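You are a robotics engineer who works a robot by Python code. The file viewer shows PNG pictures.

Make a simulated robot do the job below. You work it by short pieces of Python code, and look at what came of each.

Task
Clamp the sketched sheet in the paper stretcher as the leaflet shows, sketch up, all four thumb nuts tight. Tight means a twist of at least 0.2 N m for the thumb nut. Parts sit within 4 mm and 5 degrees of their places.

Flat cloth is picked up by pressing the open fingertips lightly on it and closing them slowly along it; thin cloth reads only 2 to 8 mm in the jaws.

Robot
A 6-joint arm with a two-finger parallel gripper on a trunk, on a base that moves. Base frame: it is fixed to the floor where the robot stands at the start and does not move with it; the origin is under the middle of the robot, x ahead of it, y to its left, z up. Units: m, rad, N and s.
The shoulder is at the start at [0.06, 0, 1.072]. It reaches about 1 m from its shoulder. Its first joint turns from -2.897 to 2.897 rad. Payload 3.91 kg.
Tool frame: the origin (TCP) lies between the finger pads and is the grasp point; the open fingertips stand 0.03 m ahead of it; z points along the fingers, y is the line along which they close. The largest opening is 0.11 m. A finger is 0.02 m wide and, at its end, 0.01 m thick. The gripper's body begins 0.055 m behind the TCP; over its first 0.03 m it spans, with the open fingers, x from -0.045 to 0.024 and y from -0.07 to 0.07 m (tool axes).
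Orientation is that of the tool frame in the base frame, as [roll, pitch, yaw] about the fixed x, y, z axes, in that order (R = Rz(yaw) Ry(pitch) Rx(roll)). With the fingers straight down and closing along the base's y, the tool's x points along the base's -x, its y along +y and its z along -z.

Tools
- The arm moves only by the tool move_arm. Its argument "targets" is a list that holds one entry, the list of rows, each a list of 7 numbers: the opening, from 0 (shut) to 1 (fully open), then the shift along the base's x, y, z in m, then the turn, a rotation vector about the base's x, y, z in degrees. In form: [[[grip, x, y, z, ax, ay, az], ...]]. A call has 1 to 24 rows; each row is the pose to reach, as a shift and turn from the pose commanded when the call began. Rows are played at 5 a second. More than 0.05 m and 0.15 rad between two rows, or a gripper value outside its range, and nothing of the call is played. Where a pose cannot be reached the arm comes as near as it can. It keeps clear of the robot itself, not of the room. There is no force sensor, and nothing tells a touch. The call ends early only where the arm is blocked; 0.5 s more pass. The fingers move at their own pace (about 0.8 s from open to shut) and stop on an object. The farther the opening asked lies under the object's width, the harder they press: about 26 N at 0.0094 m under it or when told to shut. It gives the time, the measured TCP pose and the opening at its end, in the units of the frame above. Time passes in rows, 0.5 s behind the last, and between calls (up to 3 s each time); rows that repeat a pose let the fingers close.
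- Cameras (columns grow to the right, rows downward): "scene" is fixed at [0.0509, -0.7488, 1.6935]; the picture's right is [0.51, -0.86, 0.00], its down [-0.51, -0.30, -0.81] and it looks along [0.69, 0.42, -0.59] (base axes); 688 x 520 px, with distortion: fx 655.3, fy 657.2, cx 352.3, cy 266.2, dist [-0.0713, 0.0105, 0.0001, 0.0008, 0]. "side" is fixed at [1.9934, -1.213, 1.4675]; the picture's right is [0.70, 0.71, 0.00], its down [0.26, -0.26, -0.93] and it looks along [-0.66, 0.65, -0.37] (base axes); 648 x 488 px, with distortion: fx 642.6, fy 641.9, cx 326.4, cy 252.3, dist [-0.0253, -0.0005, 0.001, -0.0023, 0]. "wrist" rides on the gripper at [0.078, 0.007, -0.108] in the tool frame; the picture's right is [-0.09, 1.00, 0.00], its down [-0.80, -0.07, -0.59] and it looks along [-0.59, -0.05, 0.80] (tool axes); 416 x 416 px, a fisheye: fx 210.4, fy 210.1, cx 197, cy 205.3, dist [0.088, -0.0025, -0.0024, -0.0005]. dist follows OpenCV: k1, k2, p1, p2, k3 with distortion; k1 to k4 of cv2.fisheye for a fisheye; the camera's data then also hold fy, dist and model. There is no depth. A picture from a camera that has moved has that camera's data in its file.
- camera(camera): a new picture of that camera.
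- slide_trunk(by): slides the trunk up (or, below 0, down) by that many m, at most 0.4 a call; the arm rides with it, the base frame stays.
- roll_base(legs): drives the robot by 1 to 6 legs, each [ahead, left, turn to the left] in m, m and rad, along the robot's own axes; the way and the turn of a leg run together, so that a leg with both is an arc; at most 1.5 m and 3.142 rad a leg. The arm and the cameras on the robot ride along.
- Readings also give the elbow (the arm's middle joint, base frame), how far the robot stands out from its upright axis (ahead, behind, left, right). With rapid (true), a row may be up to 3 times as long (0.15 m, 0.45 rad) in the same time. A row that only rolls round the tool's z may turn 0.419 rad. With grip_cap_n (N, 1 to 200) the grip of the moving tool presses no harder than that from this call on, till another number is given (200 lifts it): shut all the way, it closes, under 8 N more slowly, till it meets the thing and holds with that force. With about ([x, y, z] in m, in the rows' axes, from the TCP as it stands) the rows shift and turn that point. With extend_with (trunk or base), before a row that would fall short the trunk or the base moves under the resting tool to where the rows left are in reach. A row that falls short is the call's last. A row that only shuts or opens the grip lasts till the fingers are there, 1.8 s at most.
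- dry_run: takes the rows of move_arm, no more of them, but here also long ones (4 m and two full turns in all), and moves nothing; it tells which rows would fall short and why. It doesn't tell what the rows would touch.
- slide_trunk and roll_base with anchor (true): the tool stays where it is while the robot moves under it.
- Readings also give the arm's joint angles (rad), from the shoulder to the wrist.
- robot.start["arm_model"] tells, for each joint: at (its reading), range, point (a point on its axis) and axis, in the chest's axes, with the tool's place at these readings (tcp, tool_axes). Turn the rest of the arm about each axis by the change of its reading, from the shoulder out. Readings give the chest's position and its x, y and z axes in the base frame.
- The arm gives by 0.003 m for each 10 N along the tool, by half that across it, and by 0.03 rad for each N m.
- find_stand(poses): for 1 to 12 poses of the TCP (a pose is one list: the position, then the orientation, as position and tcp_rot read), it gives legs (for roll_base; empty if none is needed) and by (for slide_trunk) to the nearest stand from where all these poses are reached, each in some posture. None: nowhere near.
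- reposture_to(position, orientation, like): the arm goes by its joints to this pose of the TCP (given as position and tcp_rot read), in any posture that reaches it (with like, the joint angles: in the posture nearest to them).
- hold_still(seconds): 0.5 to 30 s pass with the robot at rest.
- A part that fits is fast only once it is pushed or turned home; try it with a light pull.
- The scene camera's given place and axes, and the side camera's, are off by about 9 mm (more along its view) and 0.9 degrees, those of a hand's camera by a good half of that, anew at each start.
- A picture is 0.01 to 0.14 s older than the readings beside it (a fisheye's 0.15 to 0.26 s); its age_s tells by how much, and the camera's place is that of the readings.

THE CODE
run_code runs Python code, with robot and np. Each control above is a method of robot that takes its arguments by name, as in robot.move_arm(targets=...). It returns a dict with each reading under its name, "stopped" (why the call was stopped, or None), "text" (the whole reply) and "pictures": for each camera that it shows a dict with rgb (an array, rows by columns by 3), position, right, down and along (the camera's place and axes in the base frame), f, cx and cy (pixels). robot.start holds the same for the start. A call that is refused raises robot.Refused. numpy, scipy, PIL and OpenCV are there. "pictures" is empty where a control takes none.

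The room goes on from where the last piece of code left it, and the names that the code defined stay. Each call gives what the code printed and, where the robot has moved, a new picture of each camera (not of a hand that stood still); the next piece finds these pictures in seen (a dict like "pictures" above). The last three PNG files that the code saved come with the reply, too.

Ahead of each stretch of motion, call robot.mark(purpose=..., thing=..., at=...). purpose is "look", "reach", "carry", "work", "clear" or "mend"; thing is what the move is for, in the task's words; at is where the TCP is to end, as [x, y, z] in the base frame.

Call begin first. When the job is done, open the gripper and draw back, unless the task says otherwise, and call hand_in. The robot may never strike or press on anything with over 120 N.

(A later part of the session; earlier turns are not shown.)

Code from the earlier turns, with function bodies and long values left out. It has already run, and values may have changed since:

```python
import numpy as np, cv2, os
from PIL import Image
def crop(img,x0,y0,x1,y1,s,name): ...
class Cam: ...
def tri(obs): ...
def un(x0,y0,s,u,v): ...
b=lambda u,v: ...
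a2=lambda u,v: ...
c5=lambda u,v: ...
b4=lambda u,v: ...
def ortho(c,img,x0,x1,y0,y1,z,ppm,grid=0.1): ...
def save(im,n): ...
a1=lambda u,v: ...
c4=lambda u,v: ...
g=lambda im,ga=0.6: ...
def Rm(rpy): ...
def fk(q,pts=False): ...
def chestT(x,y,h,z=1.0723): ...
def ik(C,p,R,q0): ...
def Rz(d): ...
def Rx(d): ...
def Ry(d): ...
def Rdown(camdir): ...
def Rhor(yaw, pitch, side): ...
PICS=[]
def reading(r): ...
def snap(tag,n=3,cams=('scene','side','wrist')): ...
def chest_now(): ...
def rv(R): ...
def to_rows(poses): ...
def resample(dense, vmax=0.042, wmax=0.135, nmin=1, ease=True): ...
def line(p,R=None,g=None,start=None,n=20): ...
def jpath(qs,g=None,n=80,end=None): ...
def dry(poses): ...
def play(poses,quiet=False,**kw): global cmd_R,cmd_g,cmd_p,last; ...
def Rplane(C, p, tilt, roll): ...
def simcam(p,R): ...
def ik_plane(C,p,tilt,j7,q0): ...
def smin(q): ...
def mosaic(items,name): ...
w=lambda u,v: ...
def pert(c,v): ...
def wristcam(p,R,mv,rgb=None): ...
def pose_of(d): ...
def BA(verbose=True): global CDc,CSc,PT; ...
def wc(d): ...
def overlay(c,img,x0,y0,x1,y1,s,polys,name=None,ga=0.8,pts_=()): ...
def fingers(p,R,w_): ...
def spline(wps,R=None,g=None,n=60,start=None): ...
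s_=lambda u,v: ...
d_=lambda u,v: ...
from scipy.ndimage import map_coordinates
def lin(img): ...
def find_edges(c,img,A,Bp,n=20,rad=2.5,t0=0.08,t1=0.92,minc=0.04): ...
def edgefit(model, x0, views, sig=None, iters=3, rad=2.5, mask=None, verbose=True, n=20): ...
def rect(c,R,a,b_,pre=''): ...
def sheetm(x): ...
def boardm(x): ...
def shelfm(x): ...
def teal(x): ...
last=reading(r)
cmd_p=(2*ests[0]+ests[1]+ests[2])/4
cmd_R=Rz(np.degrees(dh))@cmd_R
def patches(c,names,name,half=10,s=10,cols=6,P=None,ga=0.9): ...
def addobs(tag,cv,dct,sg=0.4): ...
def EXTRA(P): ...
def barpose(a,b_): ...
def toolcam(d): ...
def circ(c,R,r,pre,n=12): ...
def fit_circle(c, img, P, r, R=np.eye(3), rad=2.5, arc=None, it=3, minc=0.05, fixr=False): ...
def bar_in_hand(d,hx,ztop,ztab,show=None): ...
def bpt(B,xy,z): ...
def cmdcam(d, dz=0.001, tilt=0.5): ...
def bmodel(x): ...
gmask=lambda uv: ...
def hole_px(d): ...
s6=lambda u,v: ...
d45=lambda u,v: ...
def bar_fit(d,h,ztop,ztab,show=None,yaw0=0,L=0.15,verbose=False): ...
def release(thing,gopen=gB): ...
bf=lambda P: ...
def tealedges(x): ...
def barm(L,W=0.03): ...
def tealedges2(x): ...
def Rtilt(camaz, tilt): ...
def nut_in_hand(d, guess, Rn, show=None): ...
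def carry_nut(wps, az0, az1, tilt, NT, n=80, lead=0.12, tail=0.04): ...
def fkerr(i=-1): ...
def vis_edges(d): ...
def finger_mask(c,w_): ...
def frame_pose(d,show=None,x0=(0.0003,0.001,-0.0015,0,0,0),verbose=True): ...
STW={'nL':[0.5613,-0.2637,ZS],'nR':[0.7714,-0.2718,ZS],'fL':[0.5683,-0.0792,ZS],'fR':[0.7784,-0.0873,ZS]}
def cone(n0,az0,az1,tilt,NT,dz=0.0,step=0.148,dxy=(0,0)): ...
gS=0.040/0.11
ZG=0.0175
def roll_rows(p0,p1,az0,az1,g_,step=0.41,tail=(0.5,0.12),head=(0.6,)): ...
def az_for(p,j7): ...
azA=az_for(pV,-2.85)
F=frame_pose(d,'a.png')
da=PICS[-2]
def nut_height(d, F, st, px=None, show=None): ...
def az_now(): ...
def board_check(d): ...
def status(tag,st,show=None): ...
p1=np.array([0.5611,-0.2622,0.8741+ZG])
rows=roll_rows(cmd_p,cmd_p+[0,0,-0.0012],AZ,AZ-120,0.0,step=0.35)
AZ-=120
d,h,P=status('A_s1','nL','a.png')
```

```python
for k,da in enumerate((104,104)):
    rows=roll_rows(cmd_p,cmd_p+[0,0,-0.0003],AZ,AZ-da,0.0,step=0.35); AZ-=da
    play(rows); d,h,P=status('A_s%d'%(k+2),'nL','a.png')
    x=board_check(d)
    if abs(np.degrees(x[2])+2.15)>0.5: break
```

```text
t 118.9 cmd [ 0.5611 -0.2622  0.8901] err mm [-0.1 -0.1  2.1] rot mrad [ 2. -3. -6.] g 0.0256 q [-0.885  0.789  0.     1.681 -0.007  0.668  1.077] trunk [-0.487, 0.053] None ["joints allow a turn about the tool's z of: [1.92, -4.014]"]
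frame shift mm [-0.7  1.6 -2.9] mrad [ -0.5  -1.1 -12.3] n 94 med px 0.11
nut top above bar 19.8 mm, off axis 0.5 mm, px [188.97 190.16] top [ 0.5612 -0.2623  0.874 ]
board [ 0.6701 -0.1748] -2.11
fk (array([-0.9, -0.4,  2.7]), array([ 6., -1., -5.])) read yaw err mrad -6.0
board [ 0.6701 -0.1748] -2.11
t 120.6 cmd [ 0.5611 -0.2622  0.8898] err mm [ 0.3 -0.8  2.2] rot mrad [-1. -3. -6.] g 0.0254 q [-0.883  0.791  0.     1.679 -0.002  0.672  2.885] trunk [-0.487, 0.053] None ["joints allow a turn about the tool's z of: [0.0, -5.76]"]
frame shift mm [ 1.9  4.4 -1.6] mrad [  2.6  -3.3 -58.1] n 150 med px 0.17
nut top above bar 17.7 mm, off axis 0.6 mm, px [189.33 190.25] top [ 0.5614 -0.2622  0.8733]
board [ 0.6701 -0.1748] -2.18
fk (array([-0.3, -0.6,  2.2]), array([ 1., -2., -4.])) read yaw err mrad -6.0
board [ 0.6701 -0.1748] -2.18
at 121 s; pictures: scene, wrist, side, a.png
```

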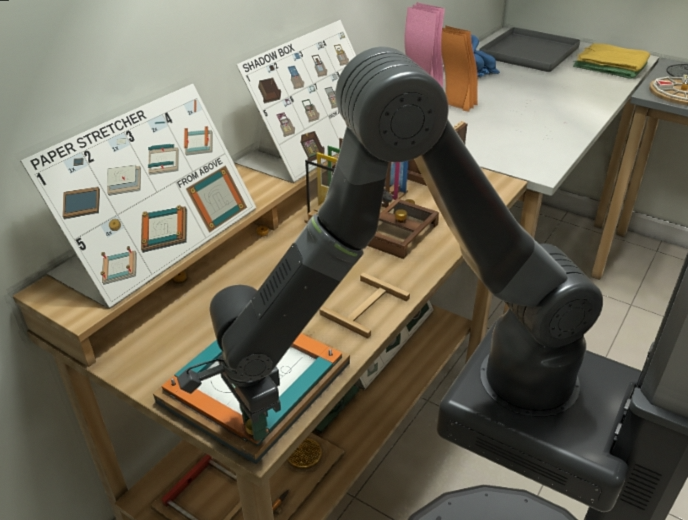

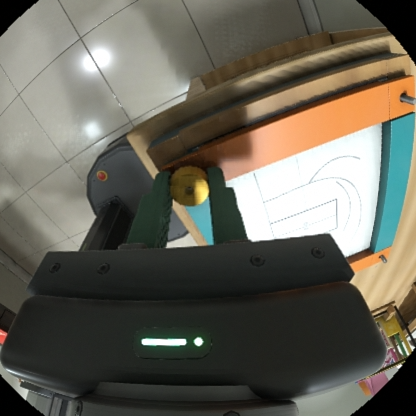

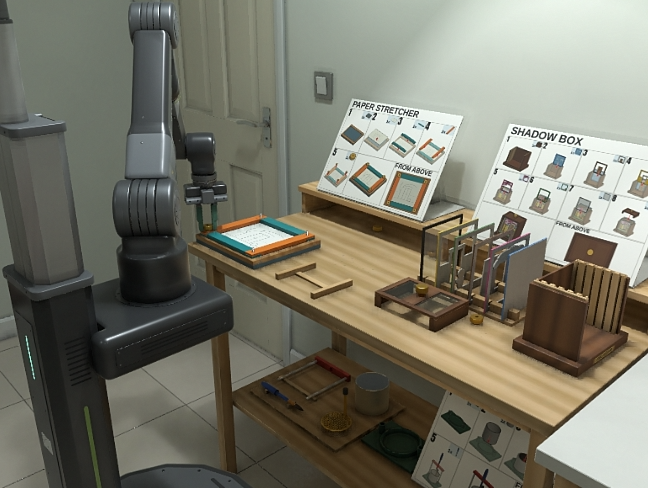

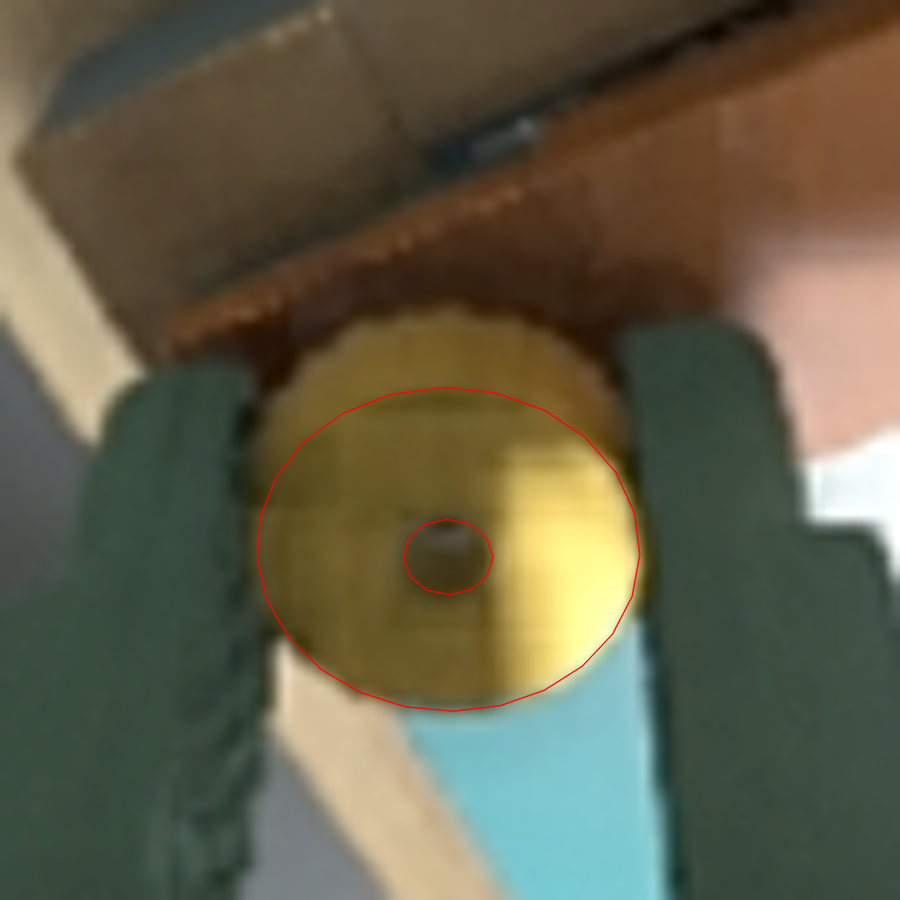

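```python
for i in range(3):
    r=robot.camera(camera='wrist'); pw=r['pictures']['wrist']; print(r.get('time'),pw['age_s'],np.abs(pw['rgb'].astype(float)-d['wrist'].rgb).mean())
print(r['text']); print(seen['wrist']['age_s'],np.abs(seen['wrist']['rgb'].astype(float)-d['wrist'].rgb).mean())
d2=dict(d); d2['wrist']=Cam(pw); F=frame_pose(d2,'a.png')
tl=[]
for dd in PICS[-5:]:
    tl.append((g(dd['wrist'].rgb,0.5),164,160,50,50,5))
mosaic(tl,'b.png')
mosaic([(g(dd['side'].rgb,0.7),197,215,22,22,12) for dd in PICS[-5:]],'c.png')
```

```text
None 0.225 5.024533484344182
None 0.225 6.354314980892505
None 0.225 1.1857279339250493
taken
0.225 5.138623721030572
frame shift mm [ 1.9  4.5 -1.6] mrad [  2.3  -3.6 -58.4] n 149 med px 0.17
at 121 s; pictures: a.png, b.png, c.png
```

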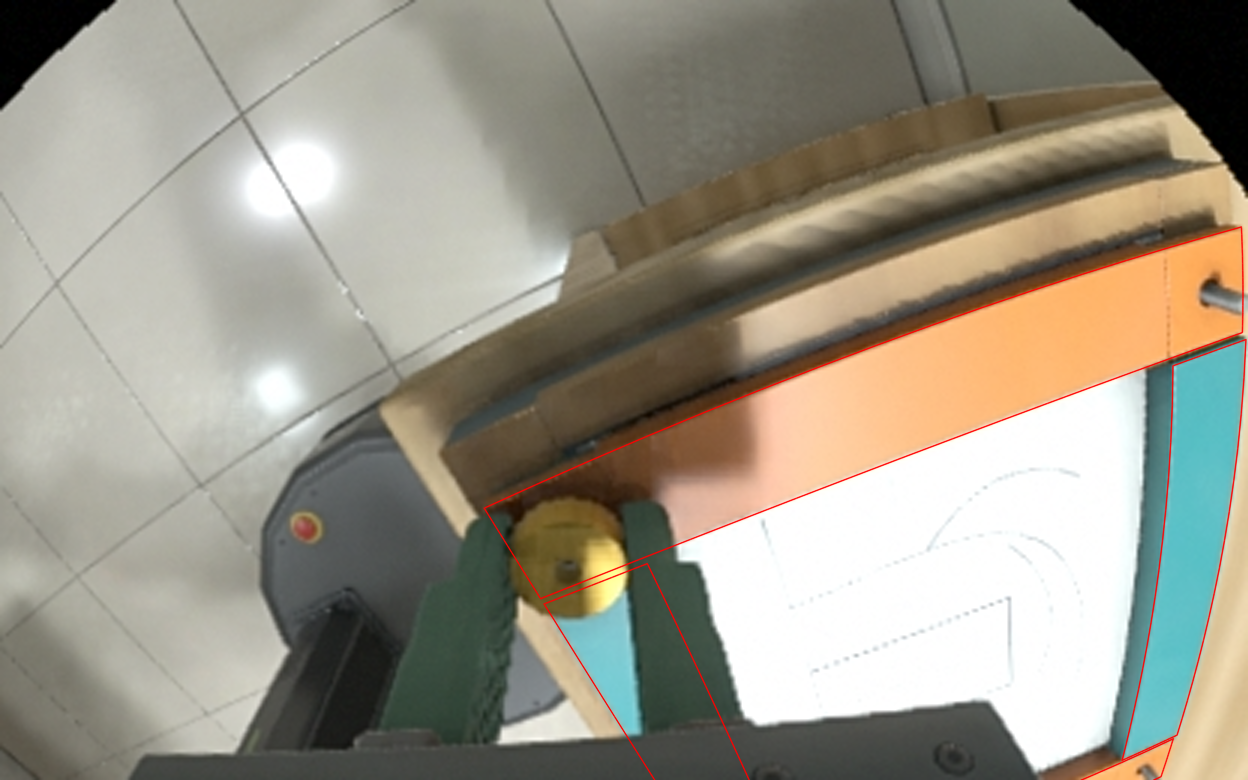

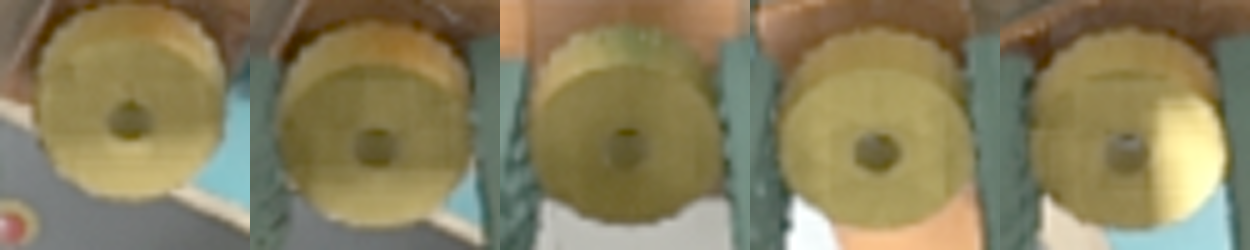

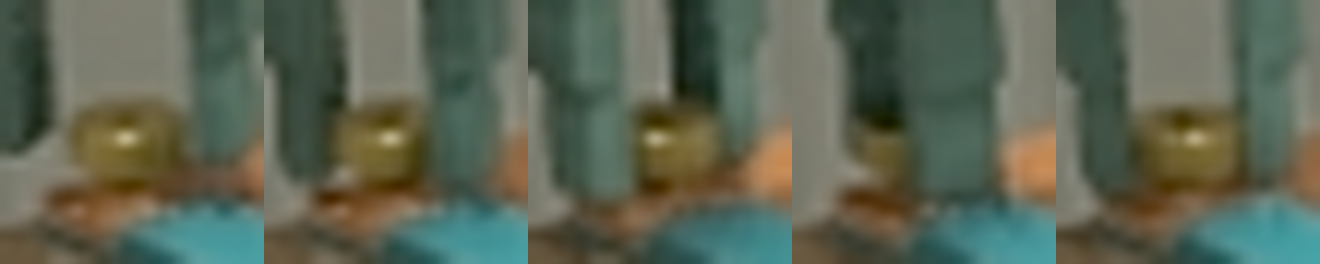

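```python
def windback(azA,dz=0.0):
    global AZ
    p1=cmd_p+[0,0,dz]
    play([(cmd_p.copy(),cmd_R,gS)]+roll_rows(cmd_p,p1,AZ,azA,gS,tail=(0.5,0.1))); AZ=azA
windback(azA,dz=0.0005)
d,h,P=status('A_b2','nL','a.png')
mosaic([(g(dd['side'].rgb,0.7),197,215,22,22,20) for dd in (PICS[-6],PICS[-1])],'c.png')
```

```text
t 124.9 cmd [ 0.5611 -0.2622  0.8903] err mm [ 0.5 -1.3  1.4] rot mrad [-3. -0. -6.] g 0.0404 q [-0.881  0.791  0.     1.679  0.005  0.67  -2.847] trunk [-0.487, 0.053] None ["joints allow a turn about the tool's z of: [5.76, -0.175]"]
frame shift mm [-0.7  0.9 -1.4] mrad [ 0.7 -4.3  0.6] n 118 med px 0.09
nut top above bar 17.3 mm, off axis 0.0 mm, px [188.9  190.05] top [ 0.5612 -0.2627  0.8731]
board [ 0.6701 -0.1748] -2.12
fk (array([-0.3, -0.6,  1.4]), array([-1.,  2., -4.])) read yaw err mrad -5.5
at 125 s; pictures: scene, wrist, side, a.png, c.png
```

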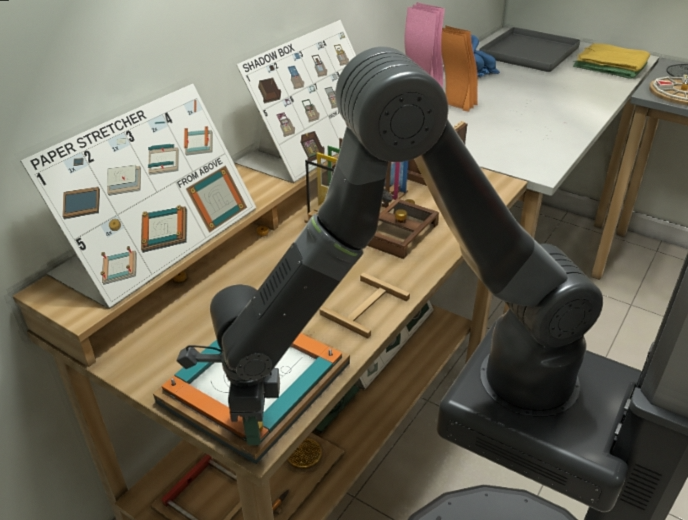

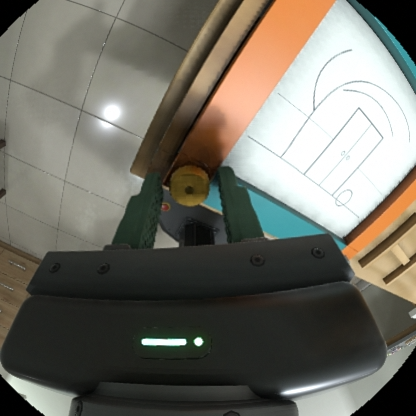

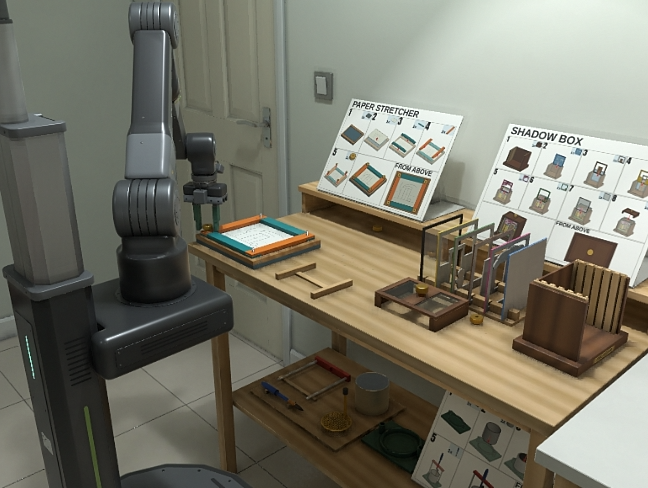

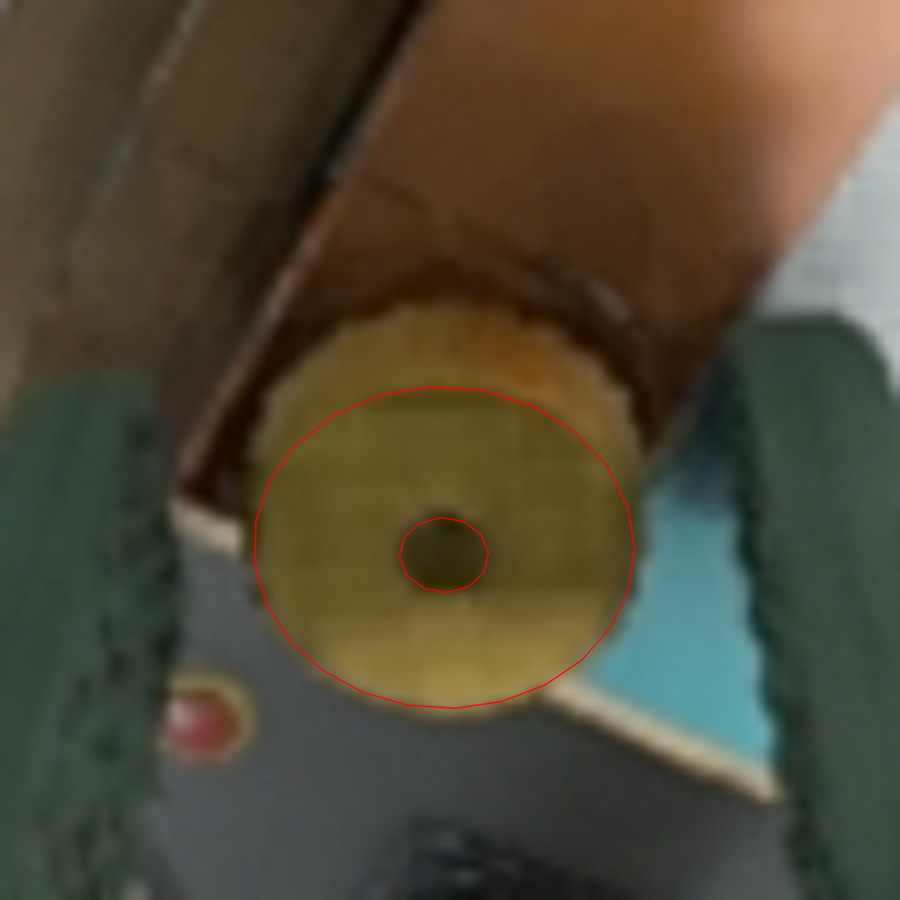

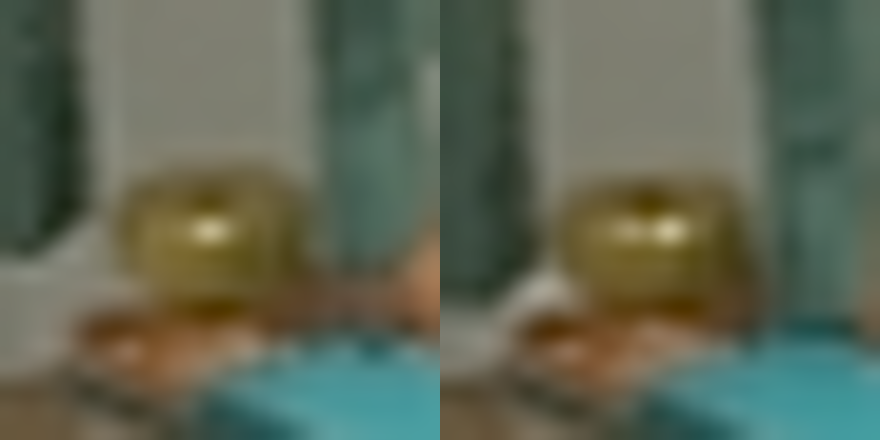

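```python
def yawres():
    q=last['q']; return (q[0]+q[4]*np.cos(q[5])+q[6]+np.radians(AZ))*1e3
print('yaw residual',round(yawres(),1))
play([(cmd_p.copy(),cmd_R,0.0)]); print('yaw residual',round(yawres(),1))
for k,da in enumerate((164,164)):
    rows=roll_rows(cmd_p,cmd_p+[0,0,-0.0003],AZ,AZ-da,0.0,step=0.35); AZ-=da
    play(rows); d,h,P=status('A_t%d'%k,'nL','a.png'); print('yaw residual',round(yawres(),1))
    x=board_check(d)
    if abs(np.degrees(x[2])+2.15)>0.5: break
```

```text
yaw residual -1580.6
t 126.3 cmd [ 0.5611 -0.2622  0.8903] err mm [ 1.1 -1.7  1.6] rot mrad [-1. -1. -4.] g 0.0249 q [-0.885  0.791  0.     1.681 -0.002  0.67  -2.84 ] trunk [-0.487, 0.053] None ["joints allow a turn about the tool's z of: [5.76, -0.175]"]
yaw residual -1583.0
t 128.6 cmd [ 0.5611 -0.2622  0.89  ] err mm [-0.3 -0.1  1.2] rot mrad [ 4. -1. -6.] g 0.0249 q [-0.885  0.791  0.     1.681 -0.003  0.665  0.028] trunk [-0.487, 0.053] None ["joints allow a turn about the tool's z of: [2.967, -2.967]"]
frame shift mm [-2.1 -1.3 -2.3] mrad [ -1.6   0.6 -51.4] n 101 med px 0.07
nut top above bar 19.8 mm, off axis 0.3 mm, px [188.93 189.51] top [ 0.5619 -0.2629  0.8745]
board [ 0.6701 -0.1749] -2.09
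fk (array([-1.3, -0.8,  1.7]), array([ 4.,  1., -6.])) read yaw err mrad -6.2
yaw residual -1578.2
board [ 0.6701 -0.1749] -2.09
t 130.8 cmd [ 0.5611 -0.2622  0.8897] err mm [ 0.2 -0.3  1.3] rot mrad [-1. -3. -5.] g 0.0249 q [-0.883  0.792  0.     1.681 -0.002  0.67   2.883] trunk [-0.487, 0.053] None ["joints allow a turn about the tool's z of: [0.0, -5.76]"]
frame shift mm [ 0.7  2.6 -1.2] mrad [  3.3  -2.7 -28.8] n 141 med px 0.15
nut top above bar 16.8 mm, off axis 0.2 mm, px [188.86 189.85] top [ 0.5611 -0.2624  0.8728]
board [ 0.6701 -0.1749] -2.1
fk (array([ 0.3, -1.1,  1.5]), array([-0., -3., -2.])) read yaw err mrad -5.0
yaw residual -1582.7
board [ 0.6701 -0.1749] -2.1
at 131 s; pictures: scene, wrist, side, a.png
```

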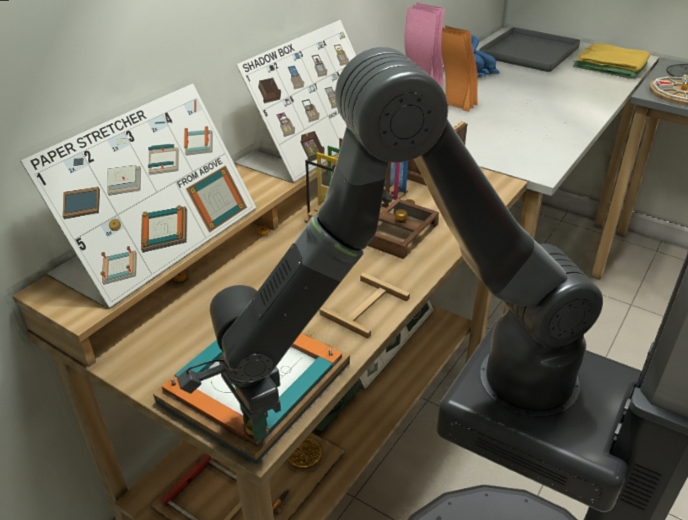

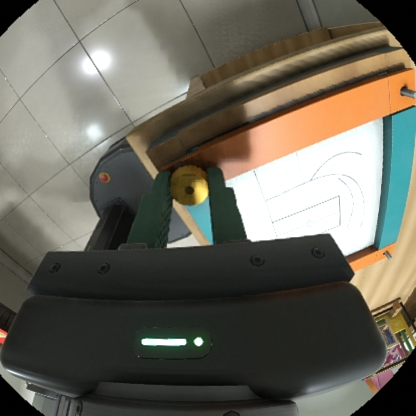

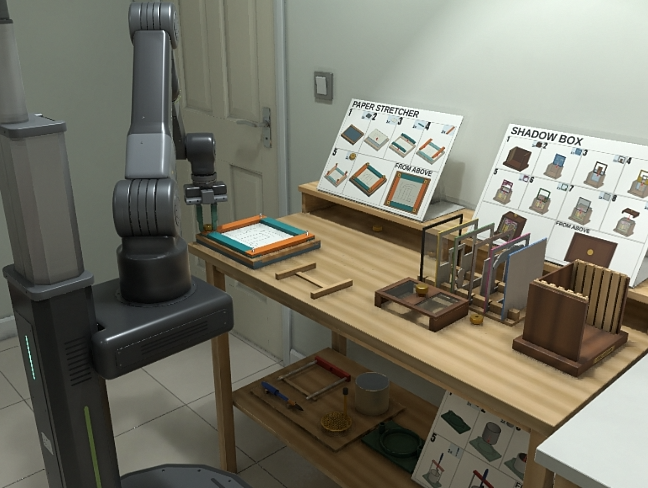

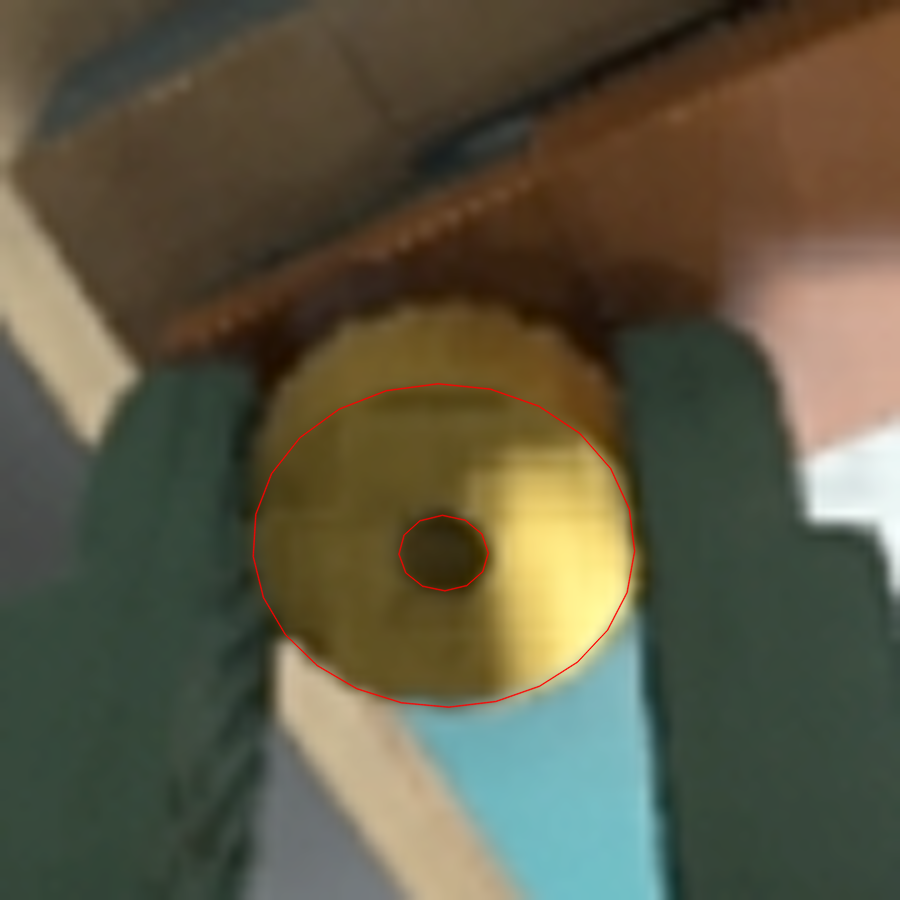

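```python
import inspect
robot.mark(purpose='work',thing='thumb nut, near left stud',at=cmd_p.tolist())
windback(azA)
print('yawres open',yawres())
d,h,P=status('A_wb3','nL',show='a.png')
```

```text
t 135.0 cmd [ 0.5611 -0.2622  0.8897] err mm [-0.7 -1.5  1.1] rot mrad [-6. -1. -6.] g 0.0396 q [-0.883  0.792  0.     1.677  0.007  0.675 -2.845] trunk [-0.487, 0.053] None ["joints allow a turn about the tool's z of: [5.76, -0.175]"]
yawres open -1579.0140576185995
frame shift mm [-1.   0.4 -0.8] mrad [ 0.7 -3.1 16.2] n 115 med px 0.13
nut top above bar 16.1 mm, off axis 0.1 mm, px [189.89 190.32] top [ 0.5619 -0.2627  0.8725]
board [ 0.6701 -0.1749] -2.09
fk (array([-0.9, -1.6,  1.9]), array([-5., -0., -6.])) read yaw err mrad -5.5
at 135 s; pictures: scene, wrist, side, a.png
```

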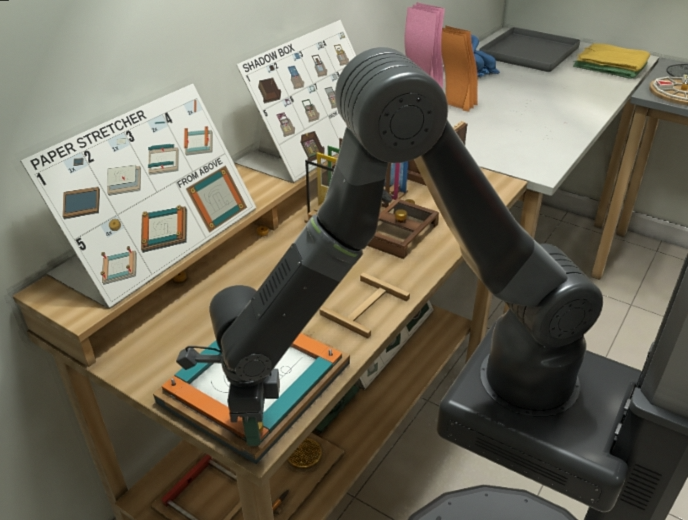

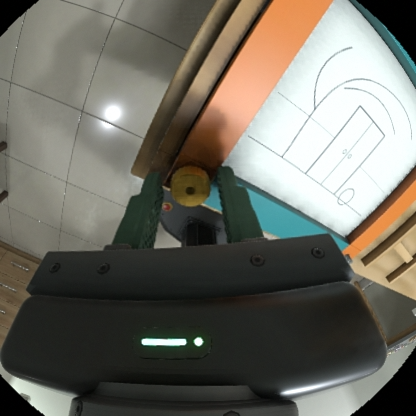

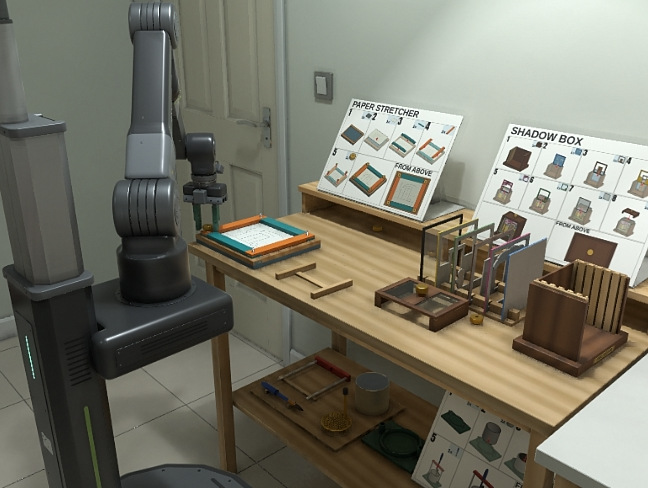

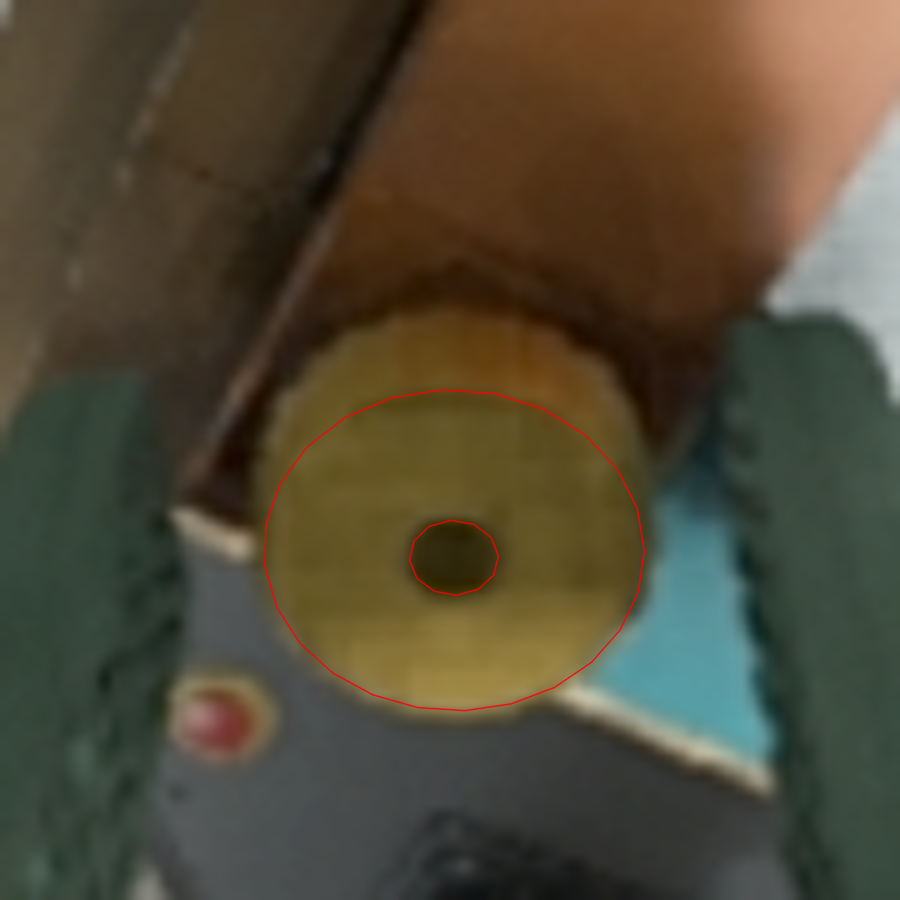

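```python
robot.mark(purpose='work',thing='thumb nut, near left stud',at=cmd_p.tolist())
play([(cmd_p.copy(),cmd_R,0.0)],grip_cap_n=14)
print('gripped',yawres())
dG=snap('A3_0')
def turn(daz,dz=None,**kw):
    global AZ
    dz=-0.001*abs(daz)/360 if dz is None else dz
    play(roll_rows(cmd_p,cmd_p+[0,0,dz],AZ,AZ+daz,0.0,tail=(0.5,0.1)),**kw); AZ+=daz
    print('AZ',AZ,'yawres %.1f'%yawres(),'yaw err %.1f'%(rv(last['R']@cmd_R.T)[2]*1e3))
turn(-110)
d,h,P=status('A3_1','nL')
mosaic
def nutcrop(ds,fn,k=6):
    ims=[cv2.resize(x['wrist'].rgb[155:220,155:225],None,fx=k,fy=k,interpolation=cv2.INTER_CUBIC) for x in ds]
    im=np.hstack(ims).astype(float)/255; im=(im**0.7*255).astype(np.uint8); Image.fromarray(im).save(fn)
nutcrop([dG,d],'a.png',8)
```

```text
t 136.3 cmd [ 0.5611 -0.2622  0.8897] err mm [ 0.5 -1.3  0.6] rot mrad [-3. -1. -4.] g 0.0251 q [-0.885  0.792  0.     1.681  0.     0.668 -2.838] trunk [-0.487, 0.053] None ["joints allow a turn about the tool's z of: [5.76, -0.175]"]
gripped -1579.4790062765264
t 138.0 cmd [ 0.5611 -0.2622  0.8894] err mm [-0.3 -0.5  1.1] rot mrad [ 3.  3. -5.] g 0.0248 q [-0.885  0.792  0.     1.682  0.     0.66  -0.918] trunk [-0.487, 0.053] None ["joints allow a turn about the tool's z of: [3.84, -2.094]"]
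AZ 12.814706238043243 yawres -1579.3 yaw err -4.7
frame shift mm [ 0.1 -1.4 -2.3] mrad [ -0.9   2.  -35. ] n 111 med px 0.17
nut top above bar 17.3 mm, off axis 0.6 mm, px [188.78 189.8 ] top [ 0.5609 -0.262   0.8724]
board [ 0.67  -0.175] -2.09
fk (array([-1.7, -1. ,  1.5]), array([ 5.,  5., -5.])) read yaw err mrad -4.7
at 138 s; pictures: scene, wrist, side, a.png
```

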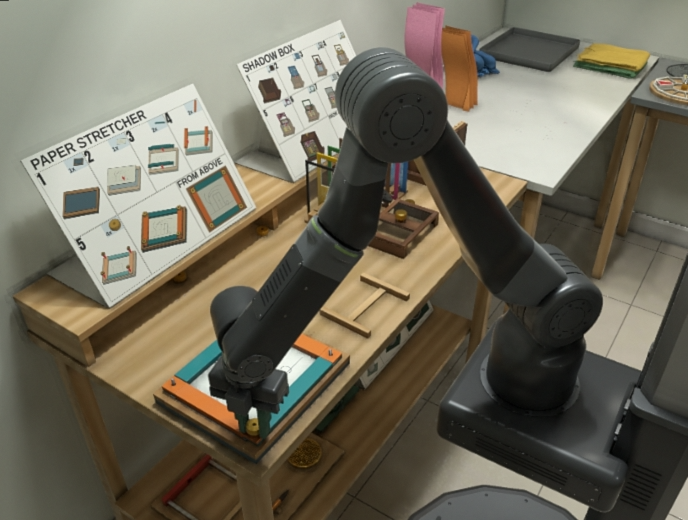

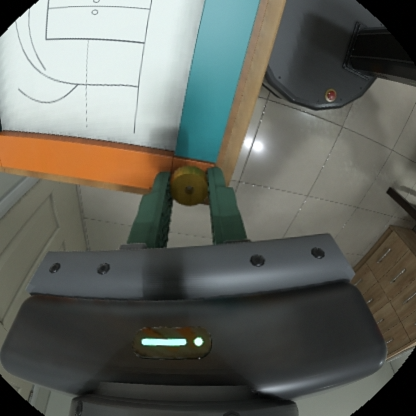

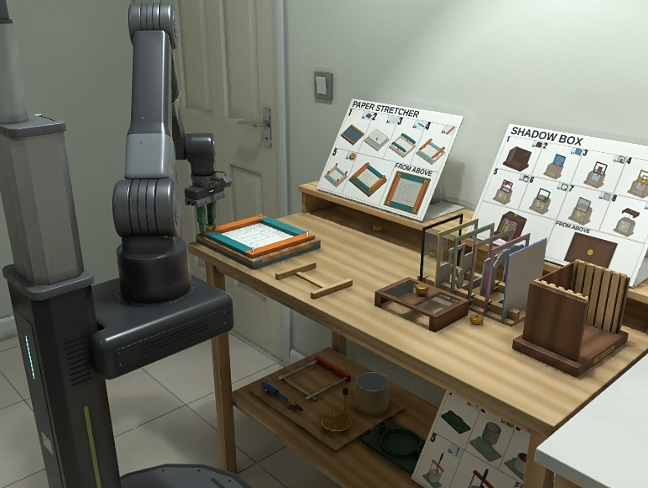

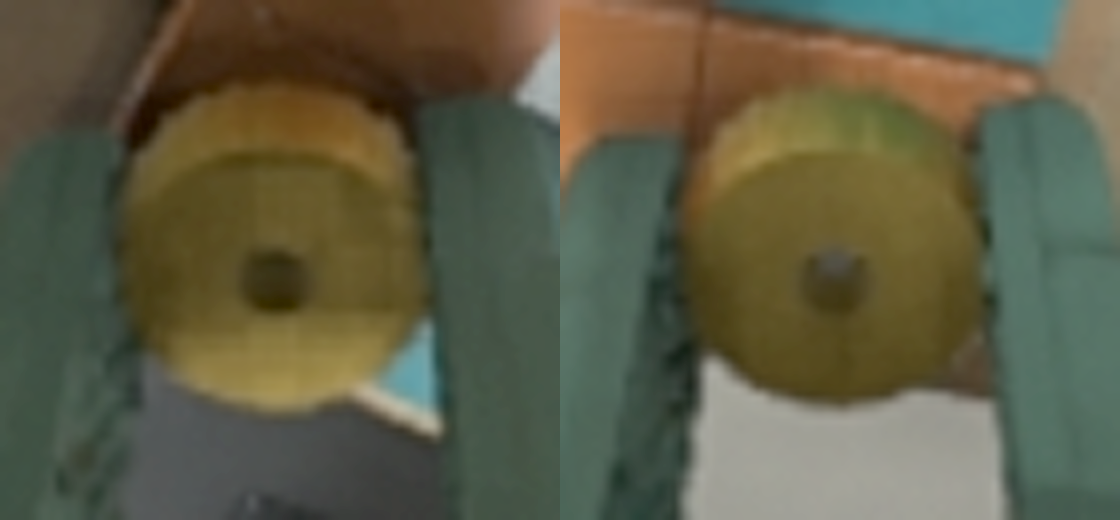

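```python
turn(-109)
d1,h,P=status('A3_2','nL')
if yawres()>-1586:
    turn(-109)
    d2,h,P=status('A3_3','nL')
    nutcrop([d1,d2],'a.png',8)
```

```text
t 139.8 cmd [ 0.5611 -0.2622  0.8891] err mm [-0.3  0.   0.1] rot mrad [ 3. -7. -8.] g 0.0251 q [-0.887  0.794  0.     1.682 -0.01   0.667  0.995] trunk [-0.487, 0.053] None ["joints allow a turn about the tool's z of: [1.92, -4.014]"]
AZ -96.18529376195676 yawres -1578.6 yaw err -8.3
frame shift mm [-0.7  1.3 -1.8] mrad [ -0.6  -1.4 -10.9] n 97 med px 0.11
nut top above bar 18.1 mm, off axis 0.4 mm, px [188.97 190.09] top [ 0.5612 -0.2626  0.8733]
board [ 0.6701 -0.1752] -2.03
fk (array([-0.6, -1.4,  1.3]), array([ 4., -6., -6.])) read yaw err mrad -8.3
t 141.6 cmd [ 0.5611 -0.2622  0.8888] err mm [ 0.4 -2.   0.4] rot mrad [-5. -2. -7.] g 0.025 q [-0.881  0.794  0.     1.679  0.003  0.67   2.88 ] trunk [-0.487, 0.053] None ["joints allow a turn about the tool's z of: [0.0, -5.76]"]
AZ -205.18529376195676 yawres -1579.8 yaw err -7.0
frame shift mm [-0.9  1.2 -1. ] mrad [ 1.5 -6.1 -2.7] n 133 med px 0.18
nut top above bar 16.3 mm, off axis 0.3 mm, px [189.2  190.31] top [ 0.5612 -0.2622  0.8727]
board [ 0.67   -0.1752] -2.05
fk (array([ 0.2, -0.7,  1.7]), array([-2., -1., -5.])) read yaw err mrad -7.0
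at 142 s; pictures: scene, wrist, side, a.png
```

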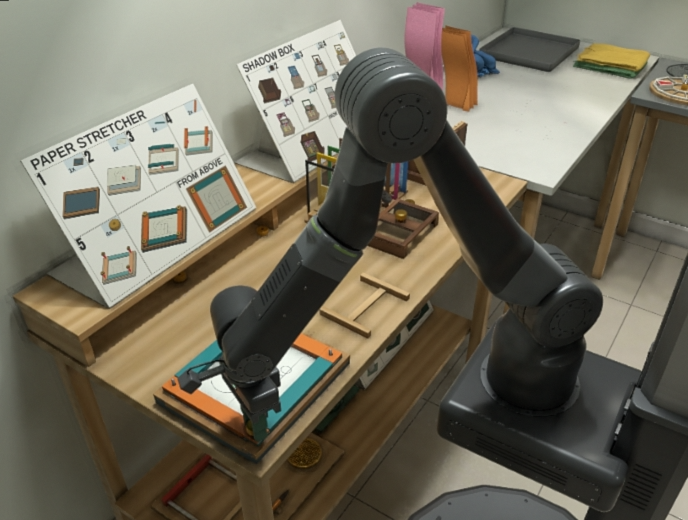

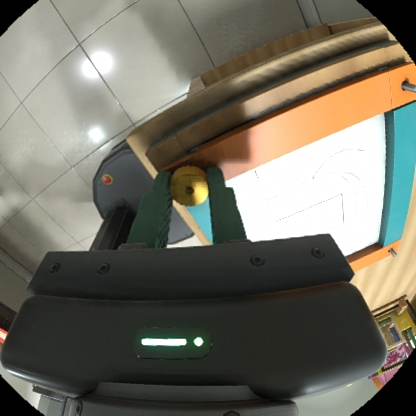

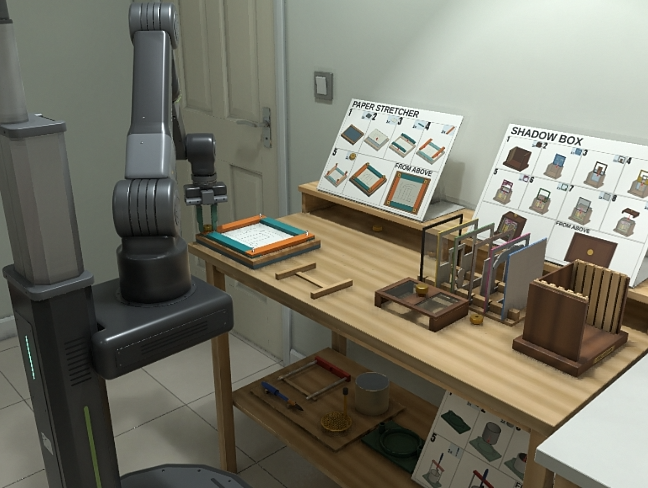

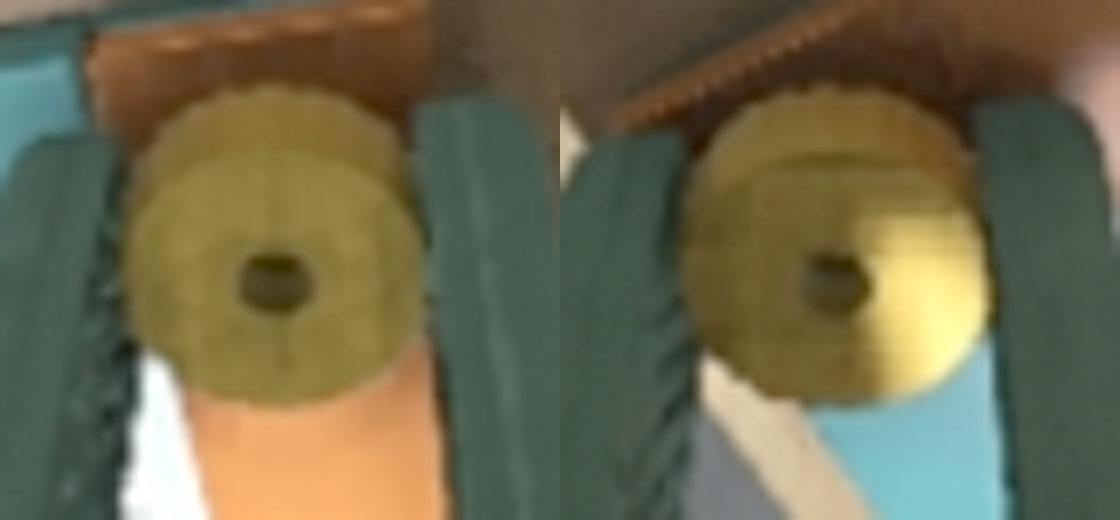

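```python
def knurl(d,plot=None):
    im=d['wrist'].rgb.astype(float)
    c=toolcam(d)
    return im
ds=[x for x in PICS if x['tag'] in('A_wb3','A3_0','A3_1','A3_2','A3_3')]
print([x['tag'] for x in PICS[-16:]])
ims=[]
for x in ds:
    im=x['wrist'].rgb[160:212,165:215].astype(np.float32)/255
    im=cv2.resize(im,None,fx=8,fy=8,interpolation=cv2.INTER_LANCZOS4)
    bl=cv2.GaussianBlur(im,(0,0),10); im=np.clip(im+1.5*(im-bl),0,1)**0.6
    ims.append((im*255).astype(np.uint8))
Image.fromarray(np.vstack([np.hstack(ims[:3]),np.hstack(ims[3:]+[ims[0]*0])])).save('a.png')
```

```text
['nutA_on', 'nutA_t1', 'nutA_t2', 'nutA_back', 'A_g', 'A_s1', 'A_s2', 'A_s3', 'A_b2', 'A_t0', 'A_t1', 'A_wb3', 'A3_0', 'A3_1', 'A3_2', 'A3_3']
at 142 s; pictures: a.png
```

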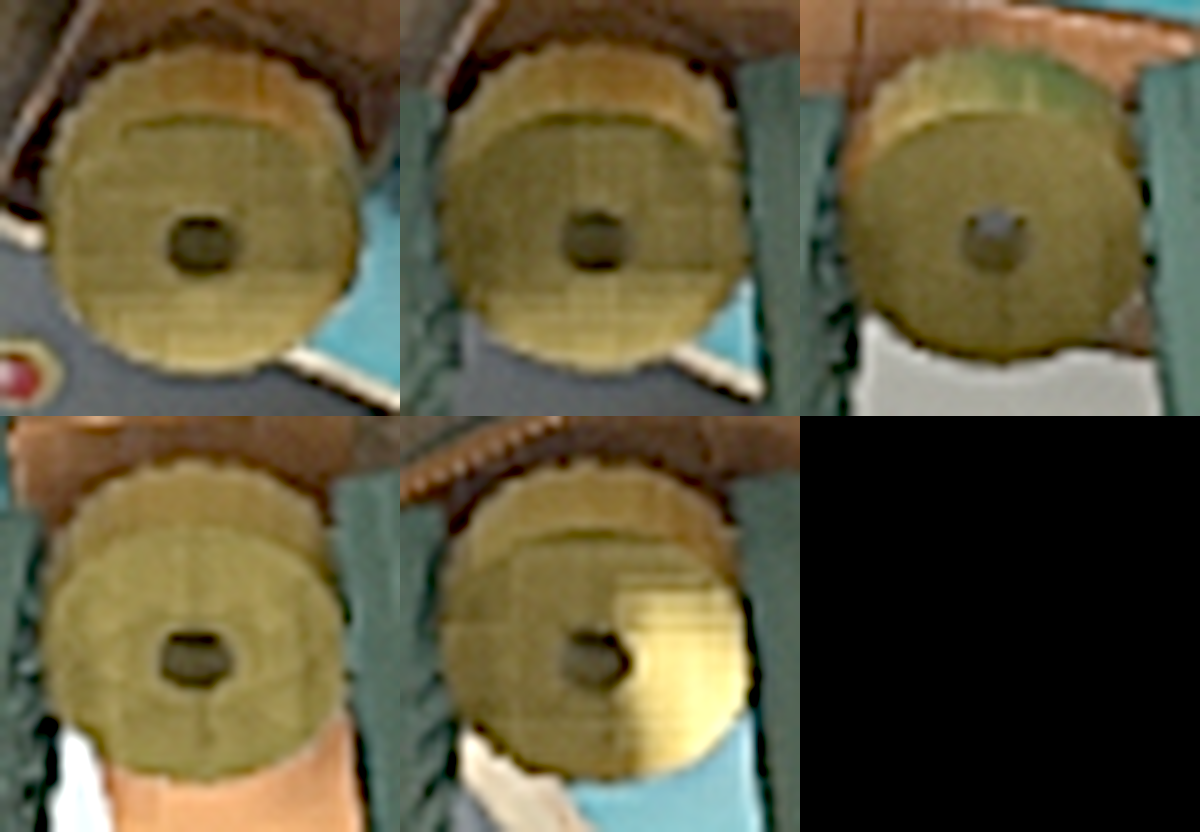

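```python
def knurl(d,guess=None,N=None):
    c=toolcam(d); Rn=np.diag([1.,-1,-1])
    zt=d['cmd'][0][2]-0.8727 if guess is None else guess
    h=fit_circle(c,c.rgb,np.array([0,0,zt]),0.003,R=Rn,rad=4,fixr=True,minc=0.02); h=fit_circle(c,c.rgb,h[0],0.003,R=Rn,rad=2,fixr=True,minc=0.02)
    C0=h[0]+[0,0,0.011]
    th=np.radians(np.arange(-58,58.1,1.0)); im=c.rgb.astype(float)/255
    rs=np.arange(0.0105,0.0175,0.0001); out=[]
    for t in th:
        uv=c.proj(C0+np.outer(rs,[np.cos(t),np.sin(t),0]))
        pr=np.stack([map_coordinates(im[...,ch],[uv[:,1],uv[:,0]],order=3) for ch in range(3)],1); out.append(pr)
    return np.array(out),th,rs,h[0]
ims=[];K=[]
for x in [y for y in PICS if y['tag'] in('A_b2','A_t0','A_t1','A_wb3','A3_0','A3_1','A3_2','A3_3')]:
    o,th,rs,h0=knurl(x); K.append((x['tag'],o))
    hp=o-cv2.GaussianBlur(o,(1,0),sigmaX=0.01,sigmaY=7)
    hp=hp.sum(2)
    # spectrum along theta of the band around the edge
    e=(hp**2).mean(0); j=e[10:60].argmax()+10; s=hp[:,j-4:j+5].mean(1)*np.hanning(len(th))
    Ns=np.arange(14,50); A=np.array([(s*np.exp(-1j*n*th)).sum() for n in Ns]); k=np.abs(A).argmax()
    print(x['tag'],h0.round(4),'r',rs[j].round(4),'N',Ns[k],'amp %.2f'%abs(A[k]),{n:(round(abs(A[n-14]),2),int(np.degrees(np.angle(A[n-14])))) for n in (20,24,28,30)})
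    ims.append(cv2.resize(np.clip(hp.T[::-1]*2.5+0.5,0,1),None,fx=6,fy=1.6))
Image.fromarray((np.vstack(ims)*255).astype(np.uint8)).save('a.png')
```

```text
A_b2 [-0.0007 -0.0002  0.0176] r 0.0139 N 24 amp 1.37 {20: (np.float64(0.5), 142), 24: (np.float64(1.37), -178), 28: (np.float64(0.23), 143), 30: (np.float64(0.1), 71)}
A_t0 [-0.0001 -0.0001  0.0173] r 0.016 N 16 amp 0.67 {20: (np.float64(0.31), -48), 24: (np.float64(0.24), -6), 28: (np.float64(0.14), 52), 30: (np.float64(0.27), 142)}
A_t1 [-0.0002 -0.0002  0.017 ] r 0.0136 N 23 amp 1.83 {20: (np.float64(0.93), 136), 24: (np.float64(1.74), 164), 28: (np.float64(0.36), 91), 30: (np.float64(0.35), 42)}
A_wb3 [-0.0006  0.0005  0.017 ] r 0.0138 N 23 amp 0.92 {20: (np.float64(0.44), -122), 24: (np.float64(0.8), -102), 28: (np.float64(0.57), 15), 30: (np.float64(0.47), 20)}
A3_0 [-0.0003 -0.0002  0.017 ] r 0.014 N 24 amp 1.19 {20: (np.float64(0.48), 147), 24: (np.float64(1.19), -144), 28: (np.float64(0.5), -79), 30: (np.float64(0.46), -32)}
A3_1 [ 0.0001 -0.0002  0.0167] r 0.0164 N 17 amp 0.77 {20: (np.float64(0.53), 114), 24: (np.float64(0.54), 26), 28: (np.float64(0.54), -56), 30: (np.float64(0.48), -83)}
A3_2 [ 0.     -0.0001  0.0164] r 0.0133 N 23 amp 1.48 {20: (np.float64(1.13), -85), 24: (np.float64(1.41), -70), 28: (np.float64(0.48), 17), 30: (np.float64(0.66), 69)}
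A3_3 [0.     0.0001 0.0161] r 0.0135 N 23 amp 1.77 {20: (np.float64(1.28), -38), 24: (np.float64(1.72), -33), 28: (np.float64(0.72), 12), 30: (np.float64(0.53), 53)}
at 142 s; pictures: a.png
```

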